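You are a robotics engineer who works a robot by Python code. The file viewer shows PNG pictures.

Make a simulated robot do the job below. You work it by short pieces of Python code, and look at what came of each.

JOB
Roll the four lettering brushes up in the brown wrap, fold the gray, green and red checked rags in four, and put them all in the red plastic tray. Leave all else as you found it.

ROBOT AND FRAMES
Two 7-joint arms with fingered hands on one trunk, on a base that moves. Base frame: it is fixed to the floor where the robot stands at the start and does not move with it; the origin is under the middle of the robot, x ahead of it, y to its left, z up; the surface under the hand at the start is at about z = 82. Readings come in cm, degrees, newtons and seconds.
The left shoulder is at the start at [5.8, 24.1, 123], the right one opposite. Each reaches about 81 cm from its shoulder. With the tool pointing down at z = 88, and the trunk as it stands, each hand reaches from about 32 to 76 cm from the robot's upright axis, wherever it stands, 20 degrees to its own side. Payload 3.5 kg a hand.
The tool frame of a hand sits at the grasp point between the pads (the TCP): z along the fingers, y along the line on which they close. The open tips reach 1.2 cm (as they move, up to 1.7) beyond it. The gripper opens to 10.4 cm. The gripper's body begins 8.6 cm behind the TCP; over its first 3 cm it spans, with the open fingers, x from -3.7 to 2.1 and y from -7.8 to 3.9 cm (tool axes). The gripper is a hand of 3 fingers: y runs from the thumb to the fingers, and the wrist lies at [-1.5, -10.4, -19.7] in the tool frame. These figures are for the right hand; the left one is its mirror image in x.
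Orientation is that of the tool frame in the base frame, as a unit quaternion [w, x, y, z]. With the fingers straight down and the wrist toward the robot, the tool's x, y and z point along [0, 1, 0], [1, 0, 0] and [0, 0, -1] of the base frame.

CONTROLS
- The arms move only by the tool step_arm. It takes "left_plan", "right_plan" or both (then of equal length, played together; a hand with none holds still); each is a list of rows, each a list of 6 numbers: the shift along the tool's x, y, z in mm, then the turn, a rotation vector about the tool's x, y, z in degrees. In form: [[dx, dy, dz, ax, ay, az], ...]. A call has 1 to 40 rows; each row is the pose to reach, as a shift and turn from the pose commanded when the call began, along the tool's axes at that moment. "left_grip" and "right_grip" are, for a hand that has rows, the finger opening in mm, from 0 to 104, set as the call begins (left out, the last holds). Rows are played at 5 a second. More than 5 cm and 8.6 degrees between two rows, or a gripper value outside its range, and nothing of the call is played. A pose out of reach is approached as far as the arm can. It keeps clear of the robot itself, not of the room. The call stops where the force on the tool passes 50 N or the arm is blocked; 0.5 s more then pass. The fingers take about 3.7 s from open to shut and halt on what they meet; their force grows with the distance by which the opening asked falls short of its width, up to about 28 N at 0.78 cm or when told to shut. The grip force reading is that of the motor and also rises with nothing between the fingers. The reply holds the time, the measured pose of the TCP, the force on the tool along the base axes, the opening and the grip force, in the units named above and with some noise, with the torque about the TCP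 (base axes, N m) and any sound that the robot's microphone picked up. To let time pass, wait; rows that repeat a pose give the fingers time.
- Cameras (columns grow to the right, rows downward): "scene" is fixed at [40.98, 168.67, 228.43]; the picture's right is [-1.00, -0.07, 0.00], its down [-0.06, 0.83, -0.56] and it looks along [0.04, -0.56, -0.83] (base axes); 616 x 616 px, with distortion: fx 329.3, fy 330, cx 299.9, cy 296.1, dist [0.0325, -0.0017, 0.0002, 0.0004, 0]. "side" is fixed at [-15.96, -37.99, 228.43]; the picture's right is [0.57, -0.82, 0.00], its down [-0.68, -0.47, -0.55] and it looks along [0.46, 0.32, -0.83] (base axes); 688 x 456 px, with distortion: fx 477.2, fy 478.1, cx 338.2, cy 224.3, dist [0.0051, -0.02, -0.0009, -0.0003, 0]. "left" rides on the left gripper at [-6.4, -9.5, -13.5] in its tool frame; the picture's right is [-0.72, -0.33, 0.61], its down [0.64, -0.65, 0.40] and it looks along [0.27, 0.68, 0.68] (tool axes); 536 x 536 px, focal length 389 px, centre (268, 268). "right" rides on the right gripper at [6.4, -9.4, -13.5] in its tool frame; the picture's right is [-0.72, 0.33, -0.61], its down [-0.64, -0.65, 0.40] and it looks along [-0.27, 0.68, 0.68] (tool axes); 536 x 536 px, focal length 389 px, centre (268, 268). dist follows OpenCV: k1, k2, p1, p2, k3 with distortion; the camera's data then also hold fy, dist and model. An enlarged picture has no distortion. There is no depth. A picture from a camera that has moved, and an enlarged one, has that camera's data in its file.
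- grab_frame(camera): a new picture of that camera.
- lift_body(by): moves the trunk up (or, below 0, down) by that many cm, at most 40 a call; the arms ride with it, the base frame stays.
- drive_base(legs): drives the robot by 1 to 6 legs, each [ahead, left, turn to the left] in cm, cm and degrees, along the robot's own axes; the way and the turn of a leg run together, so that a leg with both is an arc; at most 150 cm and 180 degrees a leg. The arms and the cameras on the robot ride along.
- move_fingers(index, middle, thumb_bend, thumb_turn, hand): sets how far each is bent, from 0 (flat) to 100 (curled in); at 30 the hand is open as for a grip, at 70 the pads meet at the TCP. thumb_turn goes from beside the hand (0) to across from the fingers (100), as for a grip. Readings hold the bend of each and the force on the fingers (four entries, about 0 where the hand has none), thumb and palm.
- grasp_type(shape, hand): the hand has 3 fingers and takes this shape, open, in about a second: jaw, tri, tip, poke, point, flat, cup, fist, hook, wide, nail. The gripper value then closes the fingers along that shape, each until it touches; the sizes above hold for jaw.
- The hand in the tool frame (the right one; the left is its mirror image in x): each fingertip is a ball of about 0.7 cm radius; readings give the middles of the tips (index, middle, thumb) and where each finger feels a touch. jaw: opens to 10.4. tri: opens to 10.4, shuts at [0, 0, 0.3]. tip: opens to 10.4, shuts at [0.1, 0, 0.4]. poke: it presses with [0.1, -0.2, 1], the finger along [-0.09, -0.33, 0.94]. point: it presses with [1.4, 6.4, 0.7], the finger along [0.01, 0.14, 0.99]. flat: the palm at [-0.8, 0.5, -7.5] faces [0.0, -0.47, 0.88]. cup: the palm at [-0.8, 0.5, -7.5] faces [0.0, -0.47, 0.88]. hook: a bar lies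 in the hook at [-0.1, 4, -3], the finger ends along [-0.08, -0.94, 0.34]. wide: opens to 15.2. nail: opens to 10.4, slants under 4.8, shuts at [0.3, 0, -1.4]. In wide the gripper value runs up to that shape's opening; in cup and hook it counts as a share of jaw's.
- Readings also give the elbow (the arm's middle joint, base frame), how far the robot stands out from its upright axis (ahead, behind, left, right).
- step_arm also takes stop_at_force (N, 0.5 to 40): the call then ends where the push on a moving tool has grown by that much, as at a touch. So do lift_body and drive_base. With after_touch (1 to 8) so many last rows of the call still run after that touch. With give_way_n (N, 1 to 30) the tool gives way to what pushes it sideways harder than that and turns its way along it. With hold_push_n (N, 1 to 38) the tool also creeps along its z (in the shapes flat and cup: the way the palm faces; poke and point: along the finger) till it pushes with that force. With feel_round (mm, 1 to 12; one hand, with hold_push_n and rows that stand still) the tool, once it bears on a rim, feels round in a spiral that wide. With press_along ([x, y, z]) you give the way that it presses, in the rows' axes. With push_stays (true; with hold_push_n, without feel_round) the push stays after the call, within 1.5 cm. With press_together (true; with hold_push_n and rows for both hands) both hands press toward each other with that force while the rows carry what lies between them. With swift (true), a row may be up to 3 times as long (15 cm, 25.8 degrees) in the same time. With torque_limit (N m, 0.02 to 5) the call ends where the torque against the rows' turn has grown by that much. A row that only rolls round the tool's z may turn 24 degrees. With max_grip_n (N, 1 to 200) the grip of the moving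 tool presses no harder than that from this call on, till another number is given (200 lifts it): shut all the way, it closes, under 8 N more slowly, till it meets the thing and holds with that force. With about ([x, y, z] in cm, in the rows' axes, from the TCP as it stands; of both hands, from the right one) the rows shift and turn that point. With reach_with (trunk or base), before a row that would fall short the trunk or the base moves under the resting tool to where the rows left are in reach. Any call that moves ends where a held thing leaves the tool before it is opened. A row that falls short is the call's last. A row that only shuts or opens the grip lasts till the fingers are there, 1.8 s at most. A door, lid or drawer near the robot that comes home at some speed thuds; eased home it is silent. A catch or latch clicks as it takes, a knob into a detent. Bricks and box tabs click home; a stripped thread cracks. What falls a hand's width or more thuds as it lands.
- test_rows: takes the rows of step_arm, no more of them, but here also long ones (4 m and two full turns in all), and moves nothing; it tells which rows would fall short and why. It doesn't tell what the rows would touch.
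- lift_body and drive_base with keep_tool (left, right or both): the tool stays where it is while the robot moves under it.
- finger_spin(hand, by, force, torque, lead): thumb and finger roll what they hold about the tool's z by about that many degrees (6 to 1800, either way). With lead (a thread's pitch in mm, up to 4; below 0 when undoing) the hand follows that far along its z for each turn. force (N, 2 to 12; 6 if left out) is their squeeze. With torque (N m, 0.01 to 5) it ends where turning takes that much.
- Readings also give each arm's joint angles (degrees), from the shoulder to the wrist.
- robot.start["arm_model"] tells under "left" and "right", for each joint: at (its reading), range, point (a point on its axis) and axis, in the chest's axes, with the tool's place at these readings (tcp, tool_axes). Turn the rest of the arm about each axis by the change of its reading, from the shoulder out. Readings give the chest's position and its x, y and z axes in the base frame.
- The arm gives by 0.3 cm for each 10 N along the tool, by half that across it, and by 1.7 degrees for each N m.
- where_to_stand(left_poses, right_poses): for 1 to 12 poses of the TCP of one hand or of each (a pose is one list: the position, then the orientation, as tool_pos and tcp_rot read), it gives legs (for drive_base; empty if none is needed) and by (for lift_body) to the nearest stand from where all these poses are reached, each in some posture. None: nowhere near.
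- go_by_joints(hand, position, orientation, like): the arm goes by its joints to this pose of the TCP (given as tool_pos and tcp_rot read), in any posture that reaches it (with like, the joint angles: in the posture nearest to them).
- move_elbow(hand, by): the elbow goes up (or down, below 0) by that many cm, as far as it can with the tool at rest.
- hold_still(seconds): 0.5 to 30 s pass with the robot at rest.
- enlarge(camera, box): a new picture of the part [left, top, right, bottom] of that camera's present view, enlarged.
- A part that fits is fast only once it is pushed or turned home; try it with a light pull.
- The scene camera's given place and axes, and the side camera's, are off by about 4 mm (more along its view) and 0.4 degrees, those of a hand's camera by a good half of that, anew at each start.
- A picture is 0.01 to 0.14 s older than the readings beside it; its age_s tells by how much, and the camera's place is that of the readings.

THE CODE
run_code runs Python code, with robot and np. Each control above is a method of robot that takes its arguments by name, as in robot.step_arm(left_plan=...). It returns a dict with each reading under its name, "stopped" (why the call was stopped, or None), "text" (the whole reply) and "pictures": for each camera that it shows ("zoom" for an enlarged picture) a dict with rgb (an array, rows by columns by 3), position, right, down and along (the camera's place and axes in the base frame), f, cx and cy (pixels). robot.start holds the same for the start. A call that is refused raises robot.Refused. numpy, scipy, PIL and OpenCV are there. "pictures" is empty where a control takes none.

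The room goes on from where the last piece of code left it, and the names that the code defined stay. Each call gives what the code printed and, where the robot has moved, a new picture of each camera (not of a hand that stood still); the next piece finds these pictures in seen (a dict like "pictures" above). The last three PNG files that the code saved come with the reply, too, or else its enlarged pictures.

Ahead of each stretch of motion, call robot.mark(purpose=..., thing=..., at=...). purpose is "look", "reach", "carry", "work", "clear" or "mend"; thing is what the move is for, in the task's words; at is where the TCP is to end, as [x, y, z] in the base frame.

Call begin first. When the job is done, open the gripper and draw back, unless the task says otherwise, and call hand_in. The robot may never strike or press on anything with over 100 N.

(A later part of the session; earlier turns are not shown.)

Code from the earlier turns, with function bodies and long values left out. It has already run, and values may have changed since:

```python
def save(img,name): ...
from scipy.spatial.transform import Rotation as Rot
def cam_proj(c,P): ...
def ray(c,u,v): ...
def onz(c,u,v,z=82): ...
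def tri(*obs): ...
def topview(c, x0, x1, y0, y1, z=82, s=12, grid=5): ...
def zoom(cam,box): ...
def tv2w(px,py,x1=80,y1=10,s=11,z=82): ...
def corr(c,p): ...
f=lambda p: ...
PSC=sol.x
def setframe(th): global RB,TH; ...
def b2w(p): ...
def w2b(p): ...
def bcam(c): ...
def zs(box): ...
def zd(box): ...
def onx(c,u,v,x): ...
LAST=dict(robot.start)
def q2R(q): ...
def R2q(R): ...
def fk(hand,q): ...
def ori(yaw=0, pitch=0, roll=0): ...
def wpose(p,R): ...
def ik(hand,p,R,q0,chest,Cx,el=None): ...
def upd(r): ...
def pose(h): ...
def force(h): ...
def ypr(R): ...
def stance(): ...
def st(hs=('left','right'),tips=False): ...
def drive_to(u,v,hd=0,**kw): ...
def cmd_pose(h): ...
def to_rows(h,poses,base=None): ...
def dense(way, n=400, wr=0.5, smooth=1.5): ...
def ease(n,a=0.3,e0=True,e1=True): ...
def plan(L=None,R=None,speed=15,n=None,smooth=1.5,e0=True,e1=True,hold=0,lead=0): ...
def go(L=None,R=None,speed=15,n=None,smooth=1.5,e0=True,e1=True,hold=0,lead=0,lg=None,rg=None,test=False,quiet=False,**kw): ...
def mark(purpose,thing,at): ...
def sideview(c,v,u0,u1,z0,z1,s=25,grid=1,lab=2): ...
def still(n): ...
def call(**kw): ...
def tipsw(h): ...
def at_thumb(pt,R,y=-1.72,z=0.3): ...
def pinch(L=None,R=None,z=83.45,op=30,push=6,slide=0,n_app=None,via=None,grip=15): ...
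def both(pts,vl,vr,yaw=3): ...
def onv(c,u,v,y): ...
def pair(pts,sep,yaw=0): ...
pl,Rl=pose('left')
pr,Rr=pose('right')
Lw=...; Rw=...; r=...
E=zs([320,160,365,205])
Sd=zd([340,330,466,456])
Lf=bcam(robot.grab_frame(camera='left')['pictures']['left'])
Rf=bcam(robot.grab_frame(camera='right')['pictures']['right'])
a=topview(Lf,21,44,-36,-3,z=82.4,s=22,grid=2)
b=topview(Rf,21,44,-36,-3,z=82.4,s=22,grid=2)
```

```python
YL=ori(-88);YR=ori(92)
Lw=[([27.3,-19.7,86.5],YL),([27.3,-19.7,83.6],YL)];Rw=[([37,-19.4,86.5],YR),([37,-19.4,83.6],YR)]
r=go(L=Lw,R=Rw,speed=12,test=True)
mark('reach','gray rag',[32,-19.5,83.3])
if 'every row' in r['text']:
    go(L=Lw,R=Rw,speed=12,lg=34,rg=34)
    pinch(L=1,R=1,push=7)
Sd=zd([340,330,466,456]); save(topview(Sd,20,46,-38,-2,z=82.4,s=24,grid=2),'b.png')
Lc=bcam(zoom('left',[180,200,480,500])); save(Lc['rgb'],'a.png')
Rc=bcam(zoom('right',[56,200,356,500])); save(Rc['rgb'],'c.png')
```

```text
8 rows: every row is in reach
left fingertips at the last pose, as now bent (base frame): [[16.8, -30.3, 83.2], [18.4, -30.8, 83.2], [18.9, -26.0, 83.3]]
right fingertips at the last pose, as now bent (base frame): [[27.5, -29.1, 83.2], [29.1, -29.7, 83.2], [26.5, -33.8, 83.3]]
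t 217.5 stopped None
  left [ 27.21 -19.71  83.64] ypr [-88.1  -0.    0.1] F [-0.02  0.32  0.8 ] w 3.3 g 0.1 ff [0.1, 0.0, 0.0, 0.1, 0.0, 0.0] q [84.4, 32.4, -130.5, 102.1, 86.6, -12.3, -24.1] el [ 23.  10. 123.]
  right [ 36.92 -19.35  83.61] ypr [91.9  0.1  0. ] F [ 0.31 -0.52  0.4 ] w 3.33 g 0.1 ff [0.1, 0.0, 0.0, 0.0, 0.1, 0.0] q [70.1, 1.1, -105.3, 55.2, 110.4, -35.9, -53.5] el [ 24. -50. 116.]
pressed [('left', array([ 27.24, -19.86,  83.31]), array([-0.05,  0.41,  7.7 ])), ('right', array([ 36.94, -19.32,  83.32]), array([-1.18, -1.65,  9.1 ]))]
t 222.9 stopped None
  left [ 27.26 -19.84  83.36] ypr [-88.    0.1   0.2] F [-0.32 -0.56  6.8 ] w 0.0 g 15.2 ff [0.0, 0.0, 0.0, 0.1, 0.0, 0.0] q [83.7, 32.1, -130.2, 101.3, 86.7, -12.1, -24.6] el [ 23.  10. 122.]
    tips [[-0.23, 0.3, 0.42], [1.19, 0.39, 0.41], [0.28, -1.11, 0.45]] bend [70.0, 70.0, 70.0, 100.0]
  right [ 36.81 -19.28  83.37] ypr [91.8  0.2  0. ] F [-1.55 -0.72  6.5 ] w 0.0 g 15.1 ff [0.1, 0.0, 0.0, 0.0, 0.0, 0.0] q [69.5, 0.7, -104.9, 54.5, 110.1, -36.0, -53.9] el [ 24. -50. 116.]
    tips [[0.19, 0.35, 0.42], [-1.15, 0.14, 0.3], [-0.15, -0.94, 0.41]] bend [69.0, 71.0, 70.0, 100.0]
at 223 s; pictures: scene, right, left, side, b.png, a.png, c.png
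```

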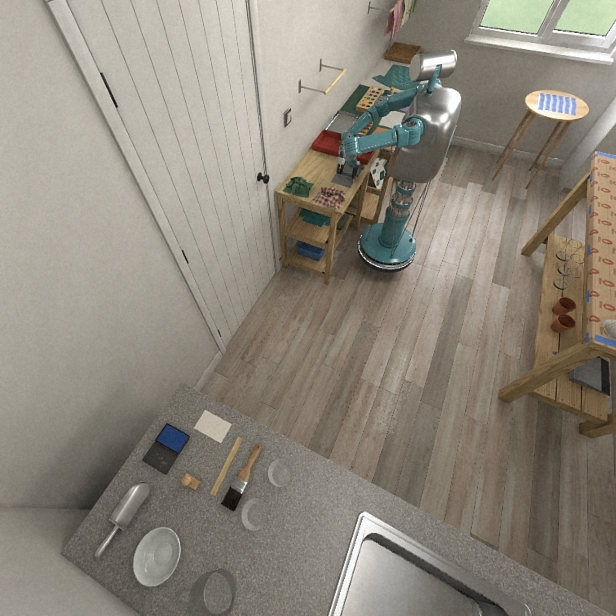

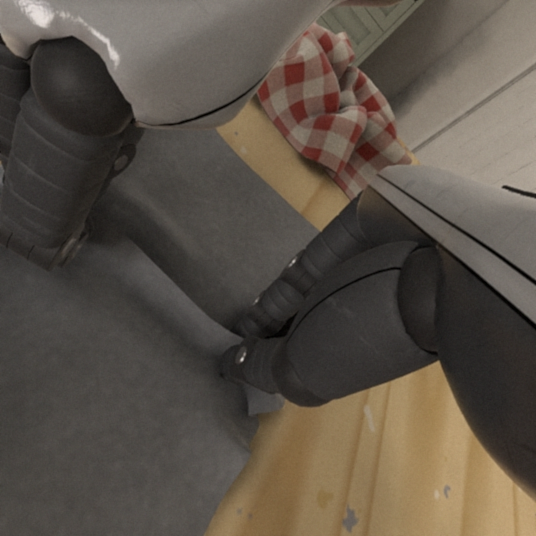

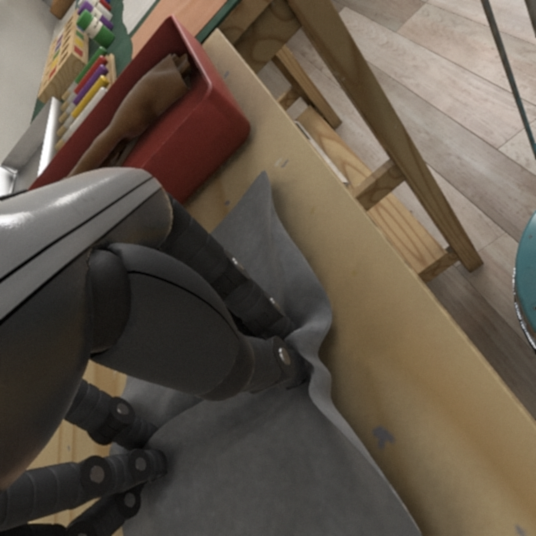

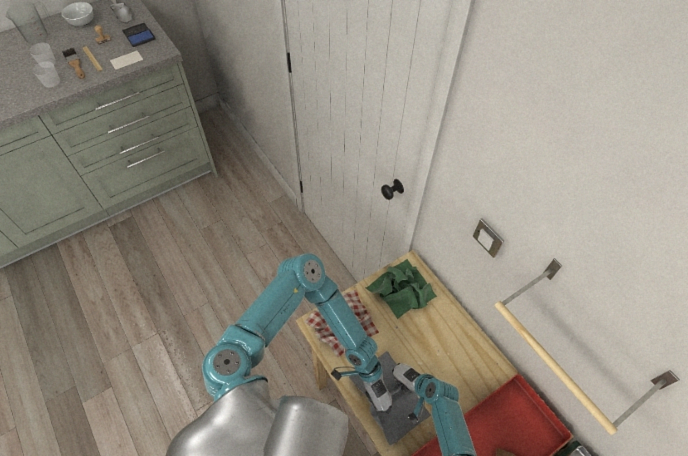

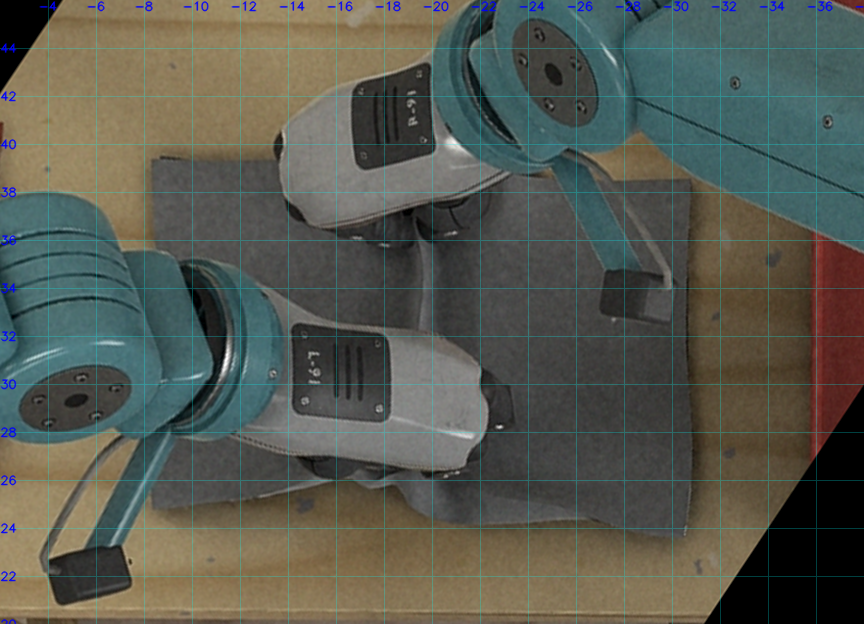

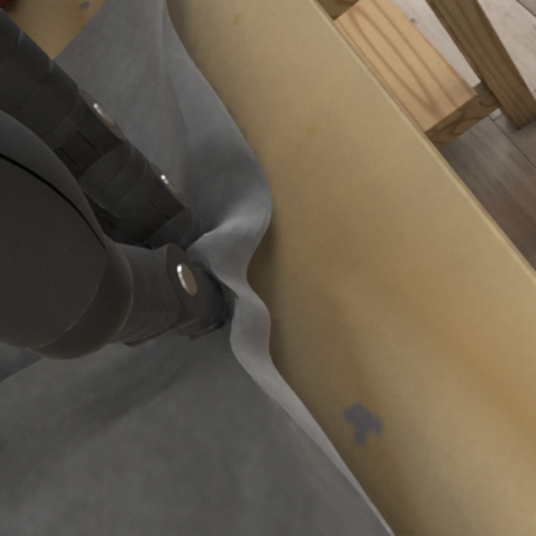

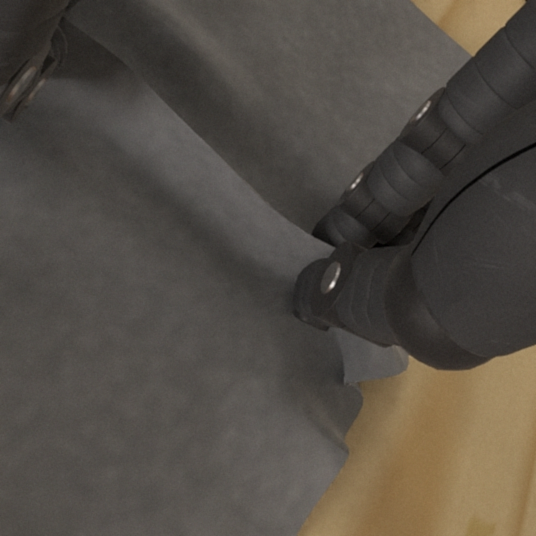

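```python
pl,Rl=pose('left');pr,Rr=pose('right')
Lw=[([27.3,-19.8,90],Rl),([29,-21,99.5],Rl)];Rw=[([37.1,-19.4,90],Rr),([38.8,-20.8,99.5],Rr)]
r=go(L=Lw,R=Rw,speed=9,test=True)
mark('work','gray rag',[34,-21,99.5])
if 'every row' in r['text']: go(L=Lw,R=Rw,speed=9)
E=zs([320,145,365,190]); save(E['rgb'],'c.png')
Sd=zd([340,330,466,456]); save(Sd['rgb'],'b.png')
```

```text
13 rows: every row is in reach
left fingertips at the last pose, as now bent (base frame): [[19.1, -30.3, 98.8], [20.4, -30.8, 98.8], [20.1, -29.1, 98.8]]
right fingertips at the last pose, as now bent (base frame): [[28.5, -33.2, 98.8], [29.8, -33.9, 98.8], [28.3, -34.6, 98.7]]
t 225.9 stopped None
  left [ 29.12 -20.91  99.26] ypr [-88.1  -0.    0.2] F [ 2.28 -0.61  0.1 ] w 0.0 g 15.4 ff [0.1, 0.1, 0.0, 0.1, 0.1, 0.0] q [97.6, 41.4, -114.7, 116.3, 95.7, -33.2, -21.3] el [ 21.  14. 129.]
  right [ 38.84 -20.84  99.16] ypr [91.8  0.1  0. ] F [-2.79 -0.02 -0.7 ] w 0.0 g 14.8 ff [0.0, 0.1, 0.0, 0.0, 0.0, 0.1] q [88.9, 9.9, -102.4, 74.3, 111.6, -44.1, -38.6] el [ 27. -55. 126.]
at 226 s; pictures: scene, right, left, side, c.png, b.png
```

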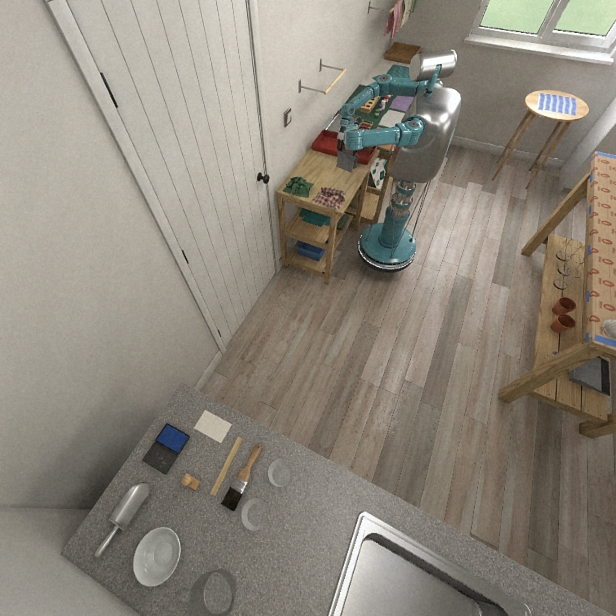

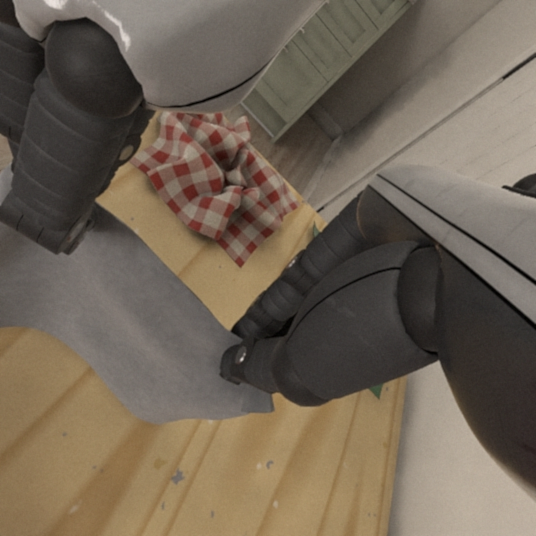

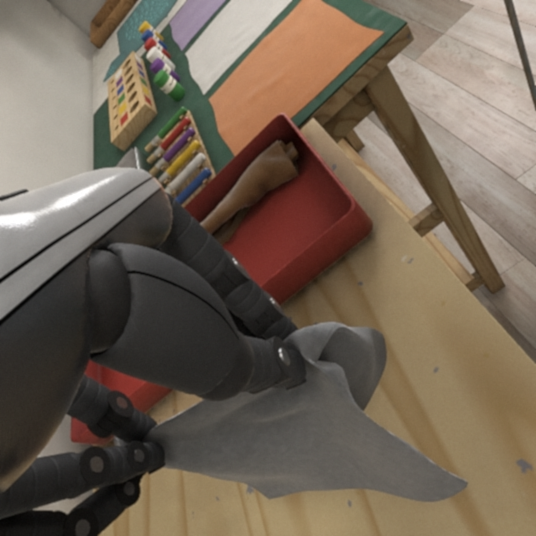

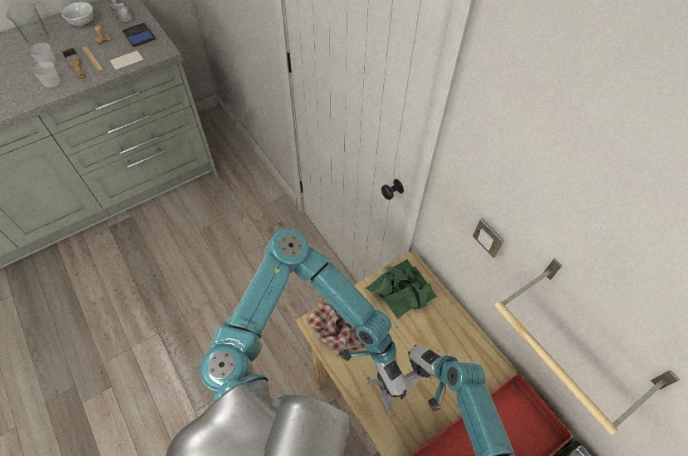

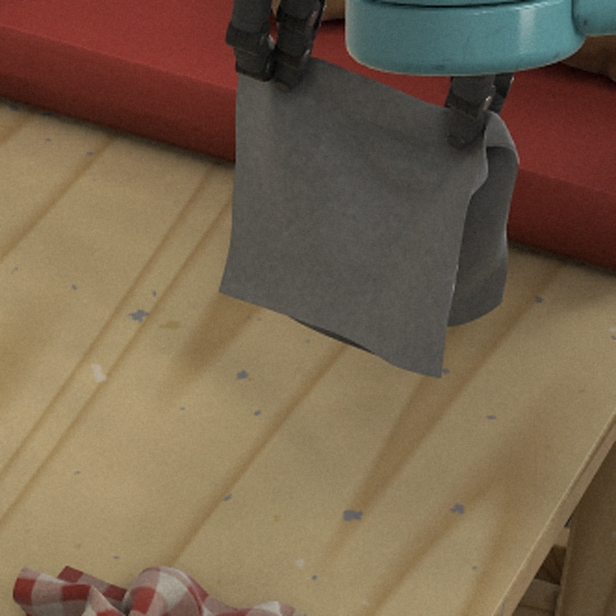

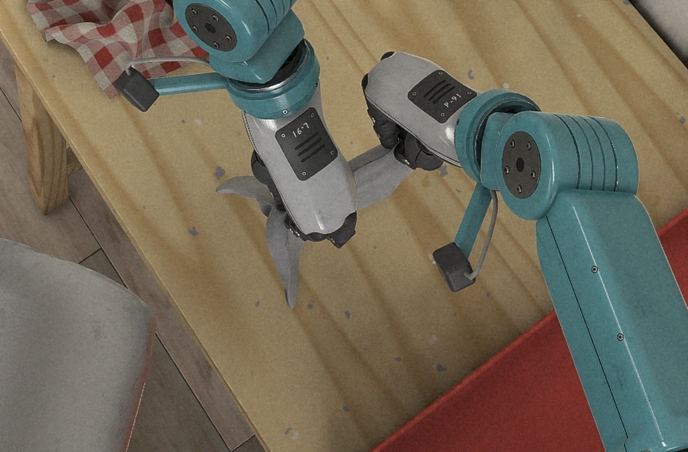

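```python
Lf=bcam(seen['left'])
print('next table corner',tri((Lf,408,24),(bcam(corr(seen['scene'],PSC)),0,0))[0] if False else [onz(Lf,408,24,z) for z in (76,79,82)],[onz(Lf,310,118,z) for z in (76,79,82)])
print('rag corners',tri((Lf,467,484),(E,441,377)),tri((Lf,270,498),(E,220,291)))
def chest_at(h,u,v):  # h: chest height
    a=np.radians(np.interp(h,[108.3,123.25,130],[14.25,6.15,2.5])); du=np.interp(h,[108.3,123.25,130],[8.7,3.6,1.3])
    return np.array([u+du,v,h]),Rot.from_euler('y',a).as_matrix()
def oriT(yaw,tilt,pitch=0): return Rot.from_euler('y',-tilt,degrees=True).as_matrix()@ori(yaw,pitch)
for h,v in((109,-33),(112,-33),(109,-30)):
    c,Cx=chest_at(h,-7.6,v)
    for hand,p,R in[('left',[53.1,-50.8,83.7],oriT(-90,22)),('left',[53.1,-40,94.5],oriT(-90,22)),('right',[62.8,-50.8,83.7],oriT(90,25)),('right',[62.8,-40,94.5],oriT(90,25)),('right',[58,-32,95],oriT(90,25))]:
        q,e,pts=ik(hand,p,R,np.array(LAST[hand+'_joint angles']),c,Cx); print(h,v,hand,p,q.round(0),round(e,2),'el',pts[3].round(0),'wr',pts[5].round(0))
```

```text
next table corner [array([  1.95, -67.99,  76.  ]), array([  3.61, -63.4 ,  79.  ]), array([  5.27, -58.81,  82.  ])] [array([ 20.82, -68.05,  76.  ]), array([ 20.95, -63.46,  79.  ]), array([ 21.07, -58.87,  82.  ])]
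rag corners (array([ 27.35, -14.49,  89.  ]), [0.2, 0.2]) (array([ 40.66, -19.3 ,  86.84]), [0.21, 0.21])
109 -33 left [53.1, -50.8, 83.7] [ 103.  -11. -103.   52.   98.  -37.  -36.] 0.01 el [ 32. -17. 107.] wr [ 47. -40. 103.]
109 -33 left [53.1, -40, 94.5] [116.  11. -99.  77. 102. -45. -33.] 0.0 el [ 32.  -6. 114.] wr [ 47. -30. 113.]
109 -33 right [62.8, -50.8, 83.7] [ 96.  32. -87.  58. 115. -51. -85.] 0.0 el [ 30. -71. 105.] wr [ 56. -61. 102.]
109 -33 right [62.8, -40, 94.5] [109.  20. -90.  58. 113. -54. -67.] 0.0 el [ 32. -65. 111.] wr [ 56. -50. 113.]
109 -33 right [58, -32, 95] [113.  17. -95.  71. 105. -47. -48.] 0.0 el [ 32. -63. 113.] wr [ 51. -42. 114.]
112 -33 left [53.1, -50.8, 83.7] [  97.  -13. -103.   45.  100.  -36.  -43.] 0.01 el [ 30. -19. 108.] wr [ 47. -40. 103.]
112 -33 left [53.1, -40, 94.5] [ 111.   10. -100.   74.  102.  -42.  -36.] 0.0 el [ 32.  -6. 116.] wr [ 47. -30. 113.]
112 -33 right [62.8, -50.8, 83.7] [ 91.  28. -86.  50. 117. -51. -91.] 0.0 el [ 29. -69. 106.] wr [ 56. -61. 102.]
112 -33 right [62.8, -40, 94.5] [104.  19. -90.  53. 113. -53. -71.] 0.0 el [ 31. -64. 112.] wr [ 56. -50. 113.]
112 -33 right [58, -32, 95] [108.  16. -96.  68. 106. -45. -51.] 0.0 el [ 31. -62. 114.] wr [ 51. -42. 114.]
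109 -30 left [53.1, -50.8, 83.7] [ 101.  -19. -102.   41.  101.  -39.  -41.] 0.01 el [ 30. -18. 107.] wr [ 47. -40. 103.]
109 -30 left [53.1, -40, 94.5] [115.   6. -98.  72. 102. -45. -33.] 0.0 el [ 33.  -6. 114.] wr [ 47. -30. 113.]
109 -30 right [62.8, -50.8, 83.7] [ 95.  35. -86.  56. 117. -54. -89.] 0.0 el [ 29. -69. 105.] wr [ 56. -61. 102.]
109 -30 right [62.8, -40, 94.5] [108.  24. -89.  59. 114. -56. -70.] 0.0 el [ 31. -64. 111.] wr [ 56. -50. 113.]
109 -30 right [58, -32, 95] [112.  22. -94.  74. 106. -48. -50.] 0.0 el [ 32. -63. 113.] wr [ 51. -42. 114.]
at 226 s; pictures: none, as the robot has not moved
```

```python
mark('carry','gray rag',[58,-49.3,83.7])
drive_to(-7.6,-32,0)
r=upd(robot.lift_body(by=-17.5,keep_tool='both')); st(); print(w2b(LAST['chest position']))
def pairU(pts,sep,tl=None):
    L=[];R=[]
    for u,v,z,t in pts:
        L.append(([u-sep/2,v,z],oriT(-90,t))); R.append(([u+sep/2,v,z],oriT(90,t)))
    return L,R
sep=9.55
path=[(48,-25.5,98.5,12),(57.8,-27.5,95.5,22),(57.8,-39.5,94.2,22),(57.8,-43.5,91,22),(57.8,-46.8,87,22),(57.8,-49.3,84.1,22)]
Lw,Rw=pairU(path,sep); r=go(L=Lw,R=Rw,speed=11,smooth=2,test=True)
Lw,Rw=pairU(path[:2],sep)
if 'every row' in r['text']: go(L=Lw,R=Rw,speed=13,smooth=2)
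E=zs([300,125,350,175]); save(E['rgb'],'c.png')
Sd=zd([420,300,576,456]); save(Sd['rgb'],'b.png')
```

```text
leg [-0.1 -3.8  0. ] stance [ -7.92 -32.02   0.1 ] None
t 230.9 stopped None
  left [ 29.05 -24.69  99.26] ypr [-88.   -0.    0.2] F [ 1.3  -0.56  0.2 ] w 0.0 g 14.6 ff [0.0, 0.0, 0.0, 0.0, 0.0, 0.0] q [124.9, 47.9, -99.0, 129.0, 113.5, -50.3, -11.2] el [ 22.  13. 120.]
  right [ 38.72 -24.59  99.19] ypr [91.8  0.1  0. ] F [-1.76  0.38 -0.1 ] w 0.0 g 15.0 ff [0.0, 0.0, 0.0, 0.0, 0.1, 0.0] q [116.2, 15.5, -94.2, 90.9, 116.1, -54.2, -21.0] el [ 31. -61. 118.]
[ -0.35 -31.85 111.8 ]
32 rows: every row is in reach
left fingertips at the last pose, as now bent (base frame): [[31.0, -65.6, 83.6], [32.2, -66.1, 84.1], [32.0, -64.4, 83.8]]
right fingertips at the last pose, as now bent (base frame): [[40.3, -68.4, 83.6], [41.3, -69.0, 84.2], [40.1, -69.8, 83.7]]
t 234.0 stopped None
  left [ 53.   -27.53  95.45] ypr [-90.4   0.2  22. ] F [ 1.08 -0.01  0.6 ] w 0.0 g 15.5 ff [0.1, 0.0, 0.0, 0.1, 0.0, 0.1] q [110.4, 29.1, -97.1, 85.5, 105.3, -45.7, -45.4] el [ 29.   4. 115.]
  right [ 62.56 -27.45  95.43] ypr [ 89.9  -0.  -22. ] F [-2.15  0.55  1.1 ] w 0.0 g 14.7 ff [0.0, 0.0, 0.0, 0.0, 0.1, 0.0] q [104.4, -6.3, -86.9, 24.6, 113.4, -58.4, -72.8] el [ 31. -50. 113.]
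at 234 s; pictures: scene, right, left, side, c.png, b.png
```

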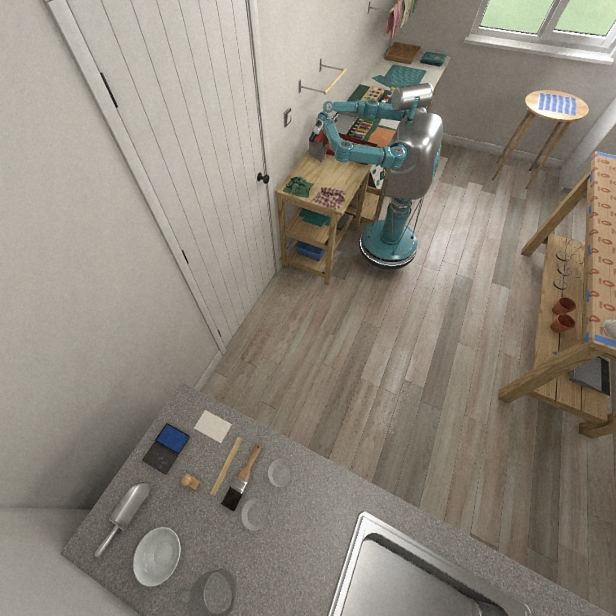

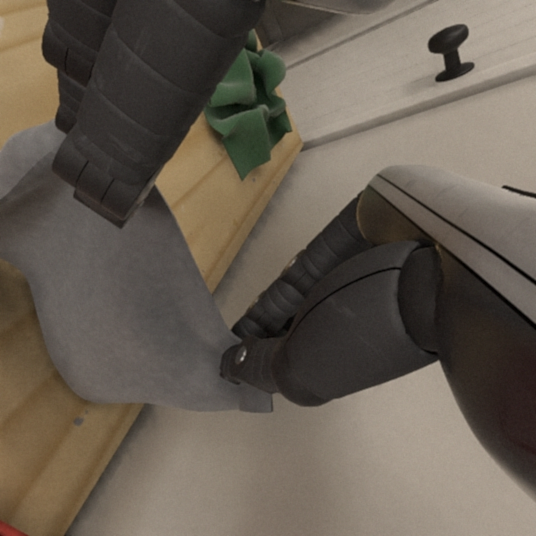

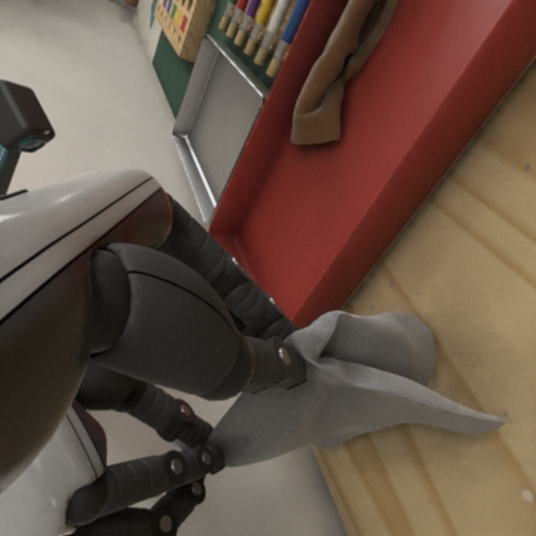

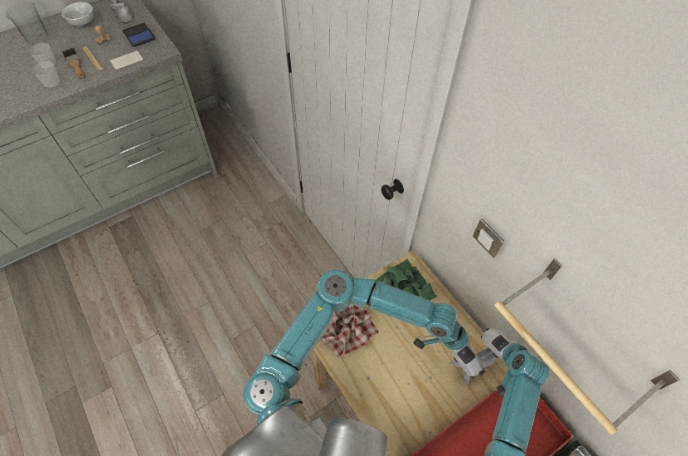

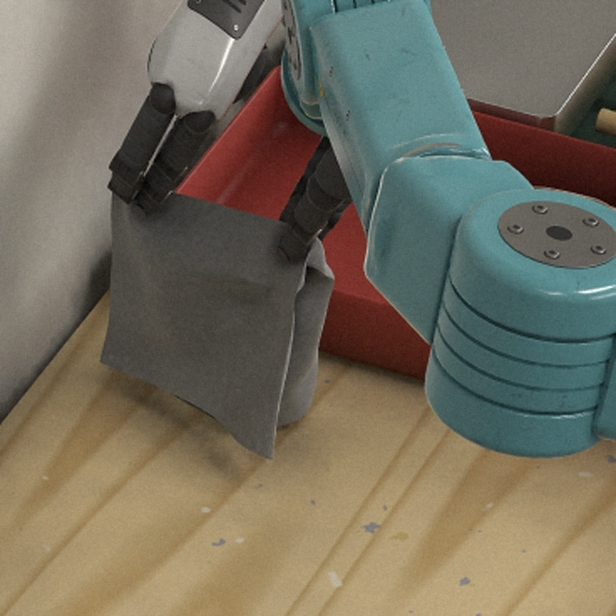

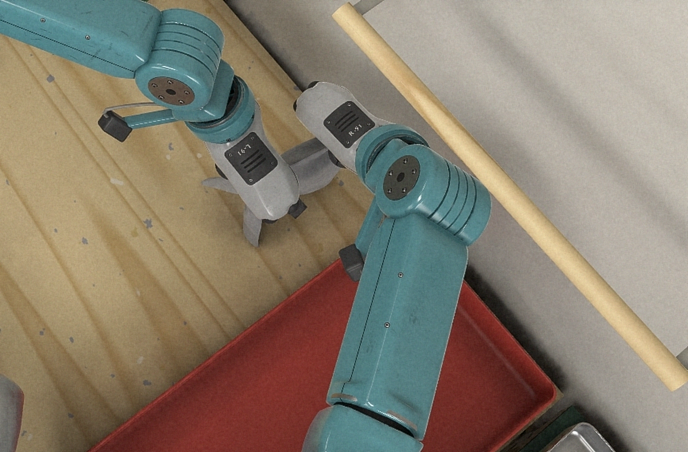

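```python
path=[(58,-39.5,94.2,22),(58,-43.5,91,22),(58,-46.8,87,22),(58,-49.3,84.2,22)]
Lw,Rw=pairU(path,sep); go(L=Lw,R=Rw,speed=9,smooth=1.5)
E=zs([305,120,355,170]); save(E['rgb'],'c.png')
Sd=zd([450,330,576,456]); save(topview(Sd,44,70,-60,-32,z=83,s=24,grid=2),'b.png')
```

```text
t 238.6 stopped None
  left [ 53.3  -49.27  84.37] ypr [-89.9   0.2  22. ] F [0.71 0.92 5.  ] w 0.0 g 14.9 ff [0.1, 0.0, 0.1, 0.0, 0.0, 0.0] q [92.8, -12.4, -92.0, 44.6, 89.8, -41.5, -43.0] el [ 30. -17. 107.]
  right [ 62.86 -49.26  84.3 ] ypr [ 90.3   0.  -22. ] F [-1.95  0.31  2.5 ] w 0.0 g 15.4 ff [0.0, 0.0, 0.1, 0.1, 0.0, 0.0] q [91.2, 24.6, -83.1, 43.3, 116.2, -57.0, -91.2] el [ 30. -66. 106.]
at 239 s; pictures: scene, right, left, side, c.png, b.png
```

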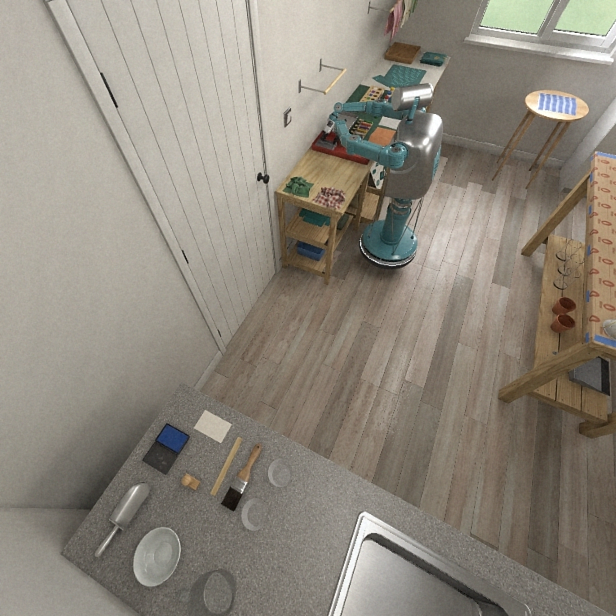

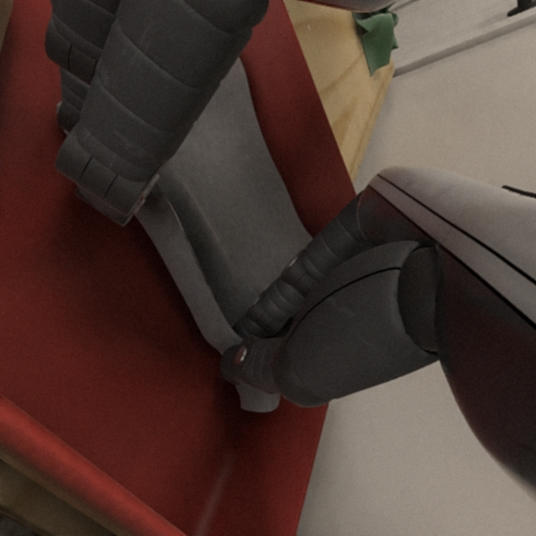

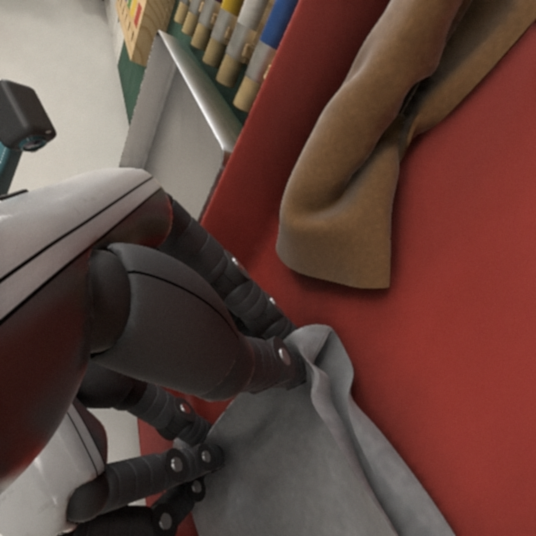

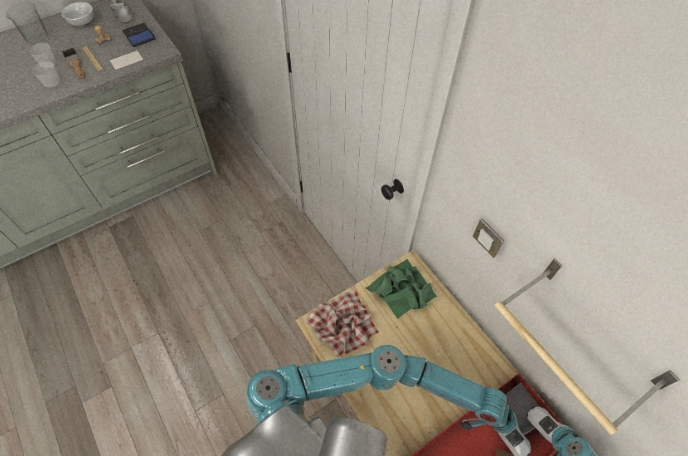

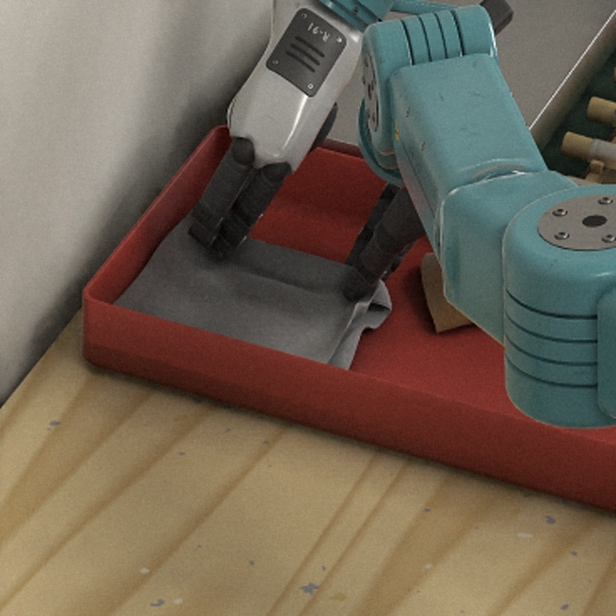

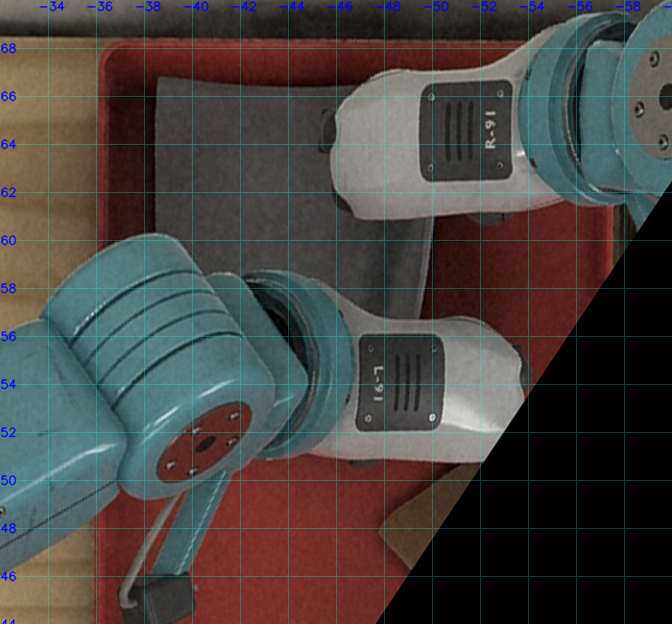

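```python
st()
```

```text
t 238.6 stopped None
  left [ 53.3  -49.27  84.37] ypr [-89.9   0.2  22. ] F [0.71 0.92 5.  ] w 0.0 g 14.9 ff [0.1, 0.0, 0.1, 0.0, 0.0, 0.0] q [92.8, -12.4, -92.0, 44.6, 89.8, -41.5, -43.0] el [ 30. -17. 107.]
  right [ 62.86 -49.26  84.3 ] ypr [ 90.3   0.  -22. ] F [-1.95  0.31  2.5 ] w 0.0 g 15.4 ff [0.0, 0.0, 0.1, 0.1, 0.0, 0.0] q [91.2, 24.6, -83.1, 43.3, 116.2, -57.0, -91.2] el [ 30. -66. 106.]
at 239 s; pictures: none, as the robot has not moved
```

```python
a=zd([450,330,576,456]); save(a['rgb'],'a.png')
b=zs([305,120,380,170]); save(b['rgb'],'b.png')
c=zs([272,110,392,230]); save(c['rgb'],'c.png')
```

```text
at 239 s; pictures: a.png, b.png, c.png
```

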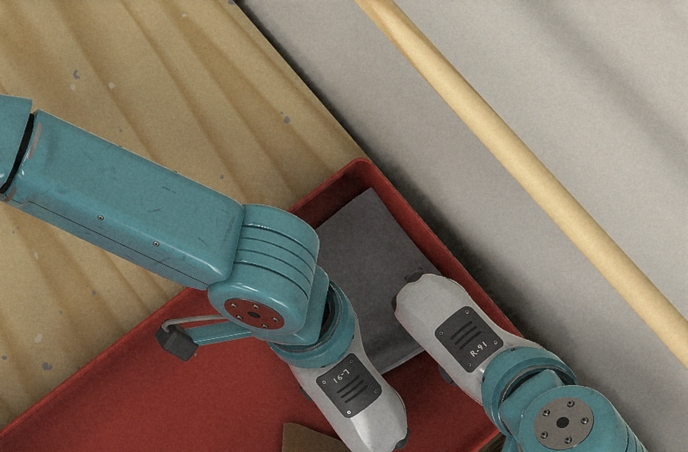

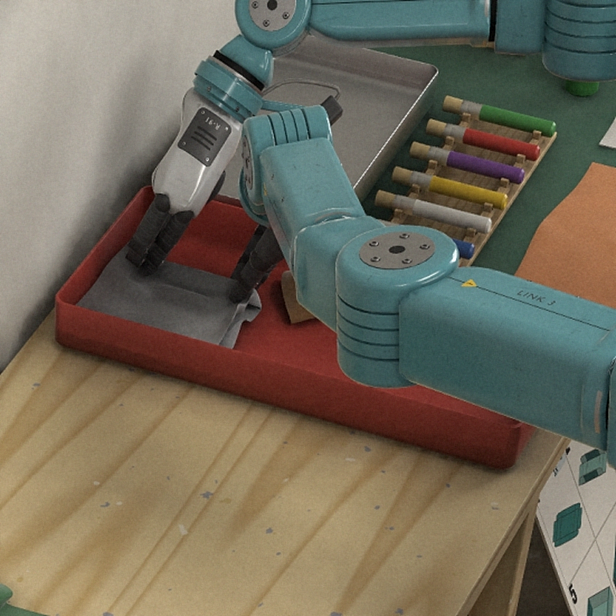

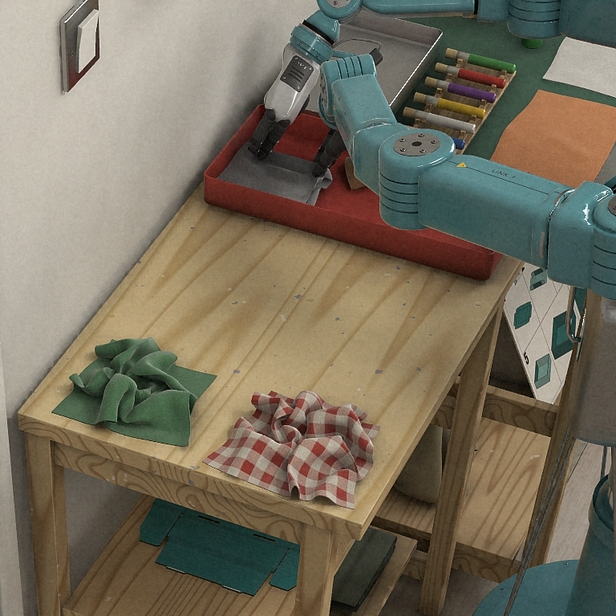

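```python
b=zs([311,133,346,165]); save(b['rgb'],'a.png')
save(bcam(zoom('left',[0,0,536,536]))['rgb'],'b.png')
save(bcam(zoom('right',[0,0,536,536]))['rgb'],'c.png')
```

```text
at 239 s; pictures: a.png, b.png, c.png
```

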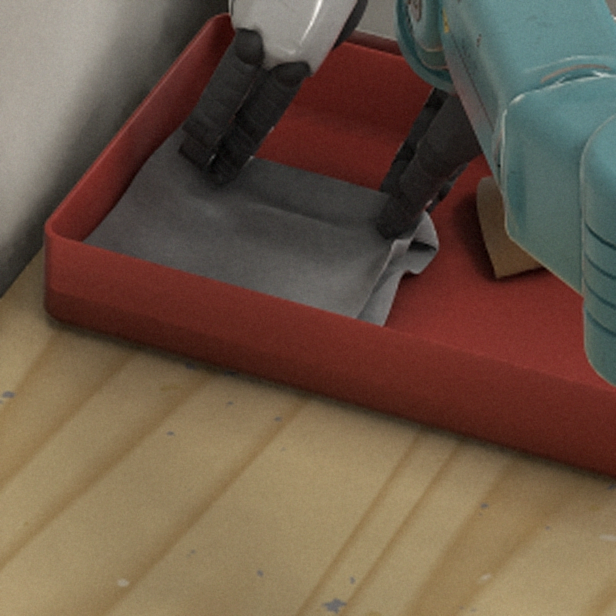

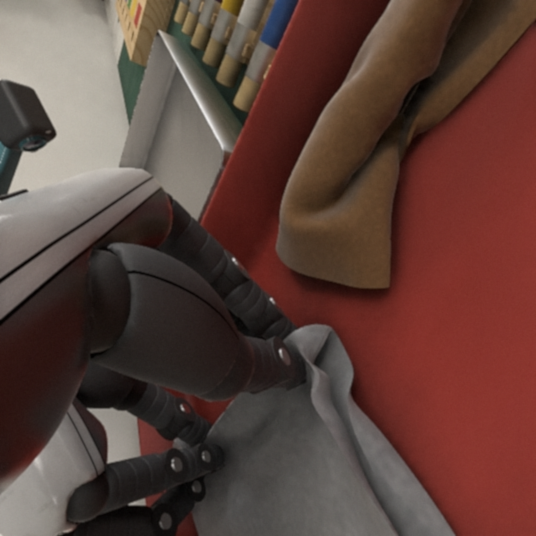

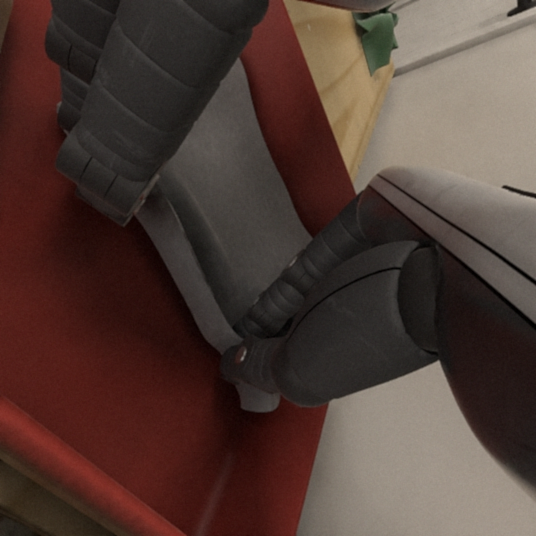

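```python
mark('clear','gray rag',[58,-50,92])
pl,Rl=pose('left'); pr,Rr=pose('right')
L=[(pl+[0,-0.3,0.3],Rl)];R=[(pr+[0,-0.3,0.3],Rr)]
go(L=L,R=R,n=4,lg=16,rg=16,hold=1,quiet=True)
L=[(pl+[0,-1.0,0.9],Rl),(pl+[-0.5,-1.2,3.0],Rl),(pl+[-2,0,9],Rl)]
R=[(pr+[0,-1.0,0.9],Rr),(pr+[-0.3,-1.2,3.0],Rr),(pr+[-2,0,9],Rr)]
go(L=L,R=R,speed=10)
b=zs([311,133,346,165]); save(b['rgb'],'a.png')
```

```text
t 243.5 stopped None
  left [ 51.32 -49.35  93.44] ypr [-89.9  -0.2  21.9] F [-0.21 -0.3   1.  ] w 1.57 g 0.0 ff [0.0, 0.0, 0.1, 0.0, 0.1, 0.1] q [103.4, -8.3, -90.1, 56.9, 89.8, -48.5, -31.7] el [ 31. -15. 112.]
  right [ 60.78 -49.28  93.32] ypr [ 90.2  -0.1 -22.1] F [-0.17  0.15  0.8 ] w 1.63 g 0.1 ff [0.0, 0.1, 0.0, 0.0, 0.0, 0.1] q [100.2, 32.3, -84.3, 59.0, 114.0, -60.5, -77.8] el [ 29. -70. 111.]
at 243 s; pictures: scene, right, left, side, a.png
```

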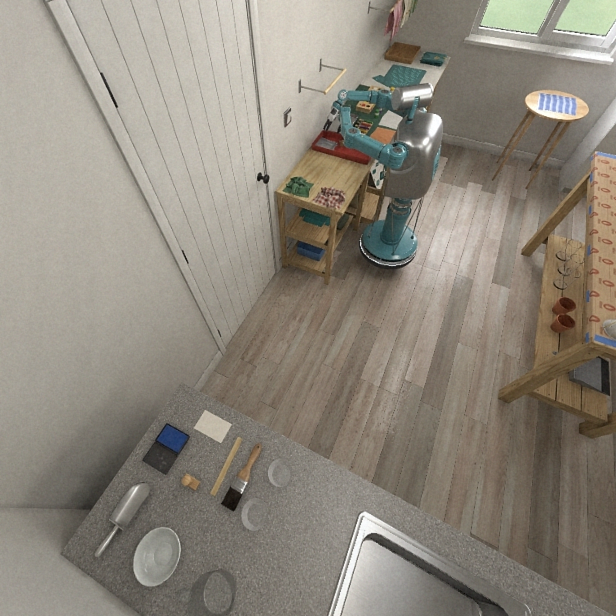

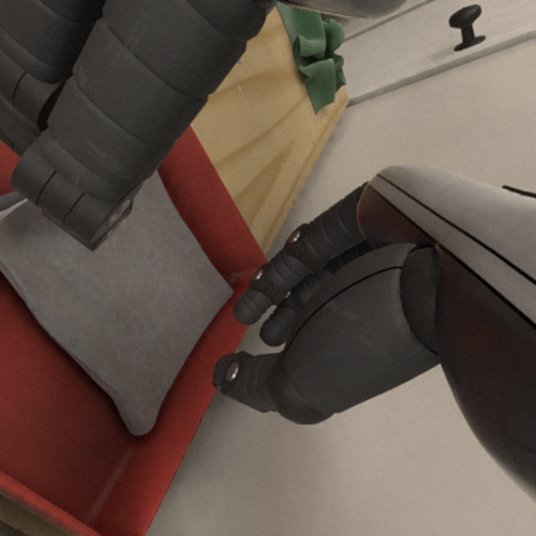

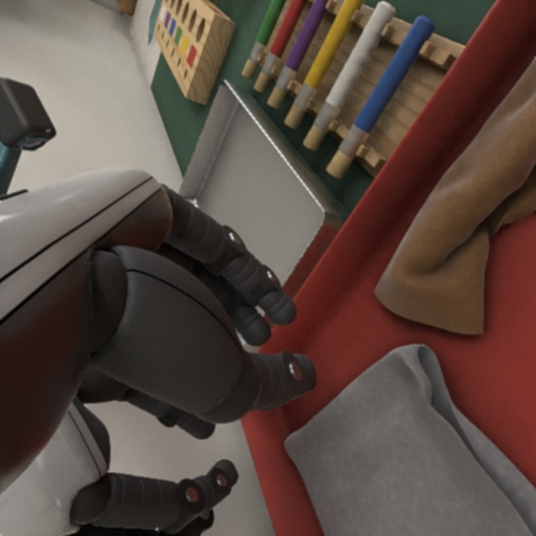

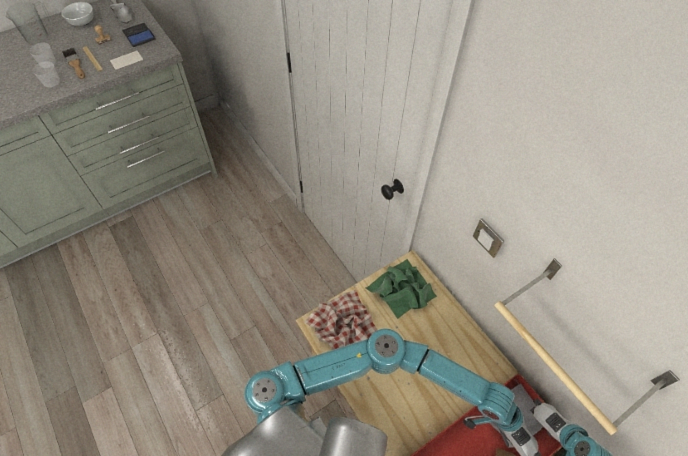

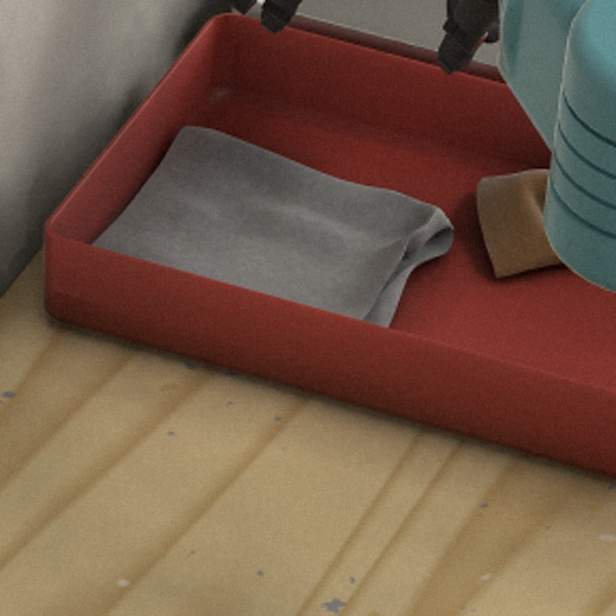

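```python
cl=bcam(zoom('left',[200,250,536,536])); 
cr=bcam(zoom('right',[0,100,330,450]))
a=topview(cl,44,70,-58,-34,z=83,s=20); b=topview(cr,44,70,-58,-34,z=83,s=20)
save(np.hstack([a,b]),'a.png')
g=zd([360,252,445,325]); save(g['rgb'],'b.png')
gs=zs([280,168,322,206]); save(gs['rgb'],'c.png')
print(stance(), LAST.keys())
```

```text
[ -7.92 -32.04   0.1 ] dict_keys(['stopped', 'text', 'time_s', 'left_tool_pos', 'left_tcp_rot', 'left_force', 'left_torque', 'left_width', 'left_grasp_force', 'left_shape', 'left_bend', 'left_finger forces', 'left_fingertips', 'left_joint angles', 'left_elbow', 'right_tool_pos', 'right_tcp_rot', 'right_force', 'right_torque', 'right_width', 'right_grasp_force', 'right_shape', 'right_bend', 'right_finger forces', 'right_fingertips', 'right_joint angles', 'right_elbow', 'trunk travel left (down, up)', 'robot x, y, heading', 'stands out', 'chest position', 'chest axes', 'pictures', 'arm_model', "left joints allow a turn about the tool's z of", "right joints allow a turn about the tool's z of", 'left_mean force', 'right_mean force', 'left_touch', 'stopped in row 3 (left hand)', 'stopped in row 10 (left hand)', 'stopped in row 7 (left hand)', 'stopped in row 6 (left hand)', 'stopped in row 5 (left hand)', 'stopped in row 2 (right hand)', 'right_touch'])
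at 243 s; pictures: a.png, b.png, c.png
```

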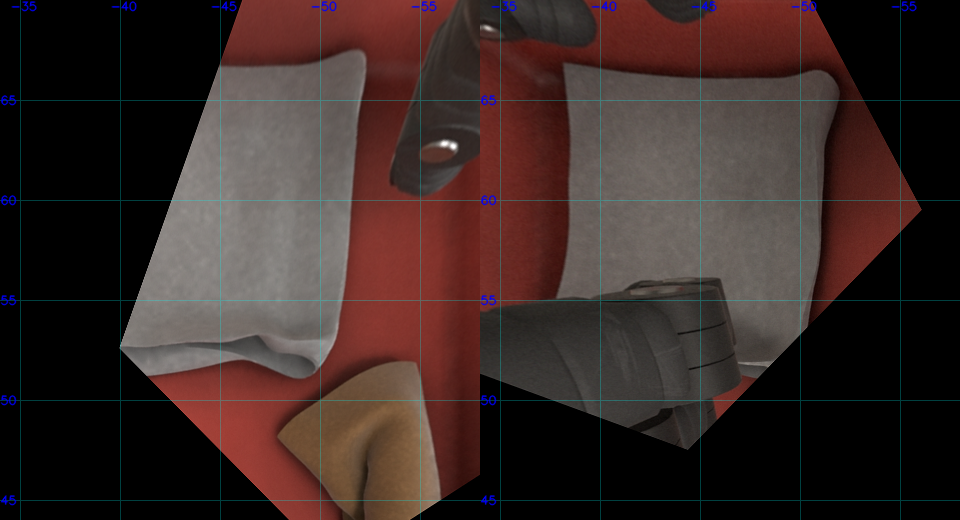

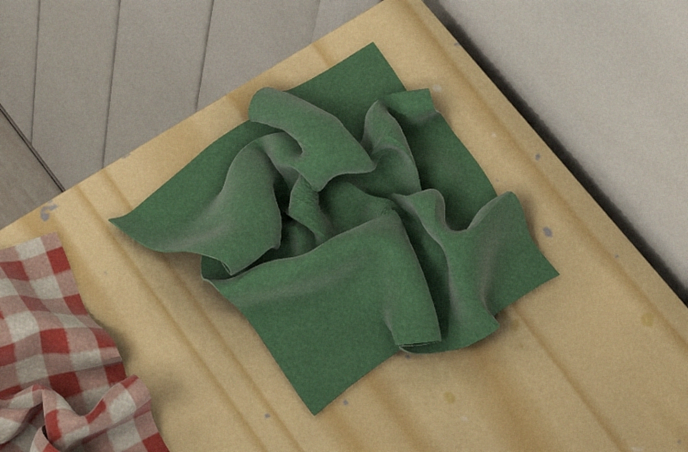

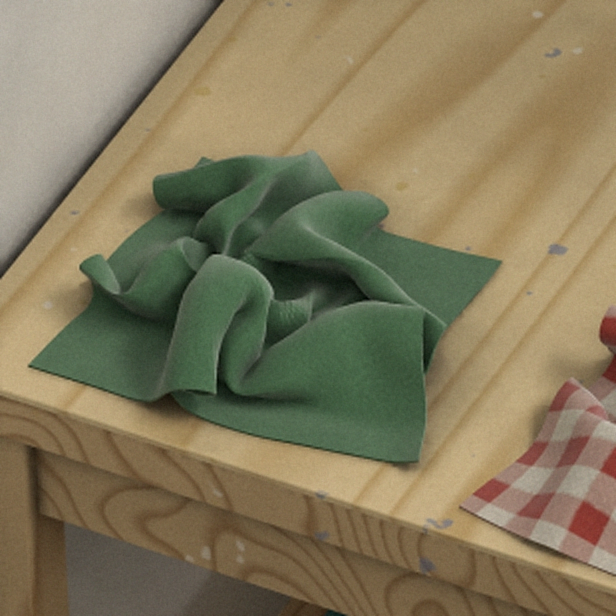

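```python
a=topview(g,42,70,-8,20,z=82.1,s=22,grid=2); b=topview(gs,42,70,-8,20,z=82.1,s=22,grid=2)
save(np.hstack([a,b]),'a.png')
for n,p,q in [('NL',(108,220),(419,462)),('NR',(314,416),(502,261)),('FL',(374,42),(28,367)),('FR',(560,274),(202,158)),('nearedge peak',(231,275),(421,307))]:
    print(n,tri((g,*p),(gs,*q)),onz(g,*p,82.1),onz(gs,*q,82.1))
```

```text
NL (array([46.25, 13.26, 82.51]), [0.1, 0.1]) [46.27 13.39 82.1 ] [46.56 12.79 82.1 ]
NR (array([48.86, -1.78, 81.9 ]), [0.12, 0.12]) [48.66 -1.85 82.1 ] [48.89 -1.57 82.1 ]
FL (array([65.54, 14.23, 81.79]), [0.11, 0.11]) [65.27 14.08 82.1 ] [65.48 14.52 82.1 ]
FR (array([64.93, -2.69, 81.82]), [0.11, 0.11]) [64.69 -2.79 82.1 ] [64.88 -2.4  82.1 ]
nearedge peak (array([49.25,  6.22, 84.78]), [0.28, 0.28]) [49.89  7.04 82.1 ] [50.94  3.03 82.1 ]
at 243 s; pictures: a.png
```

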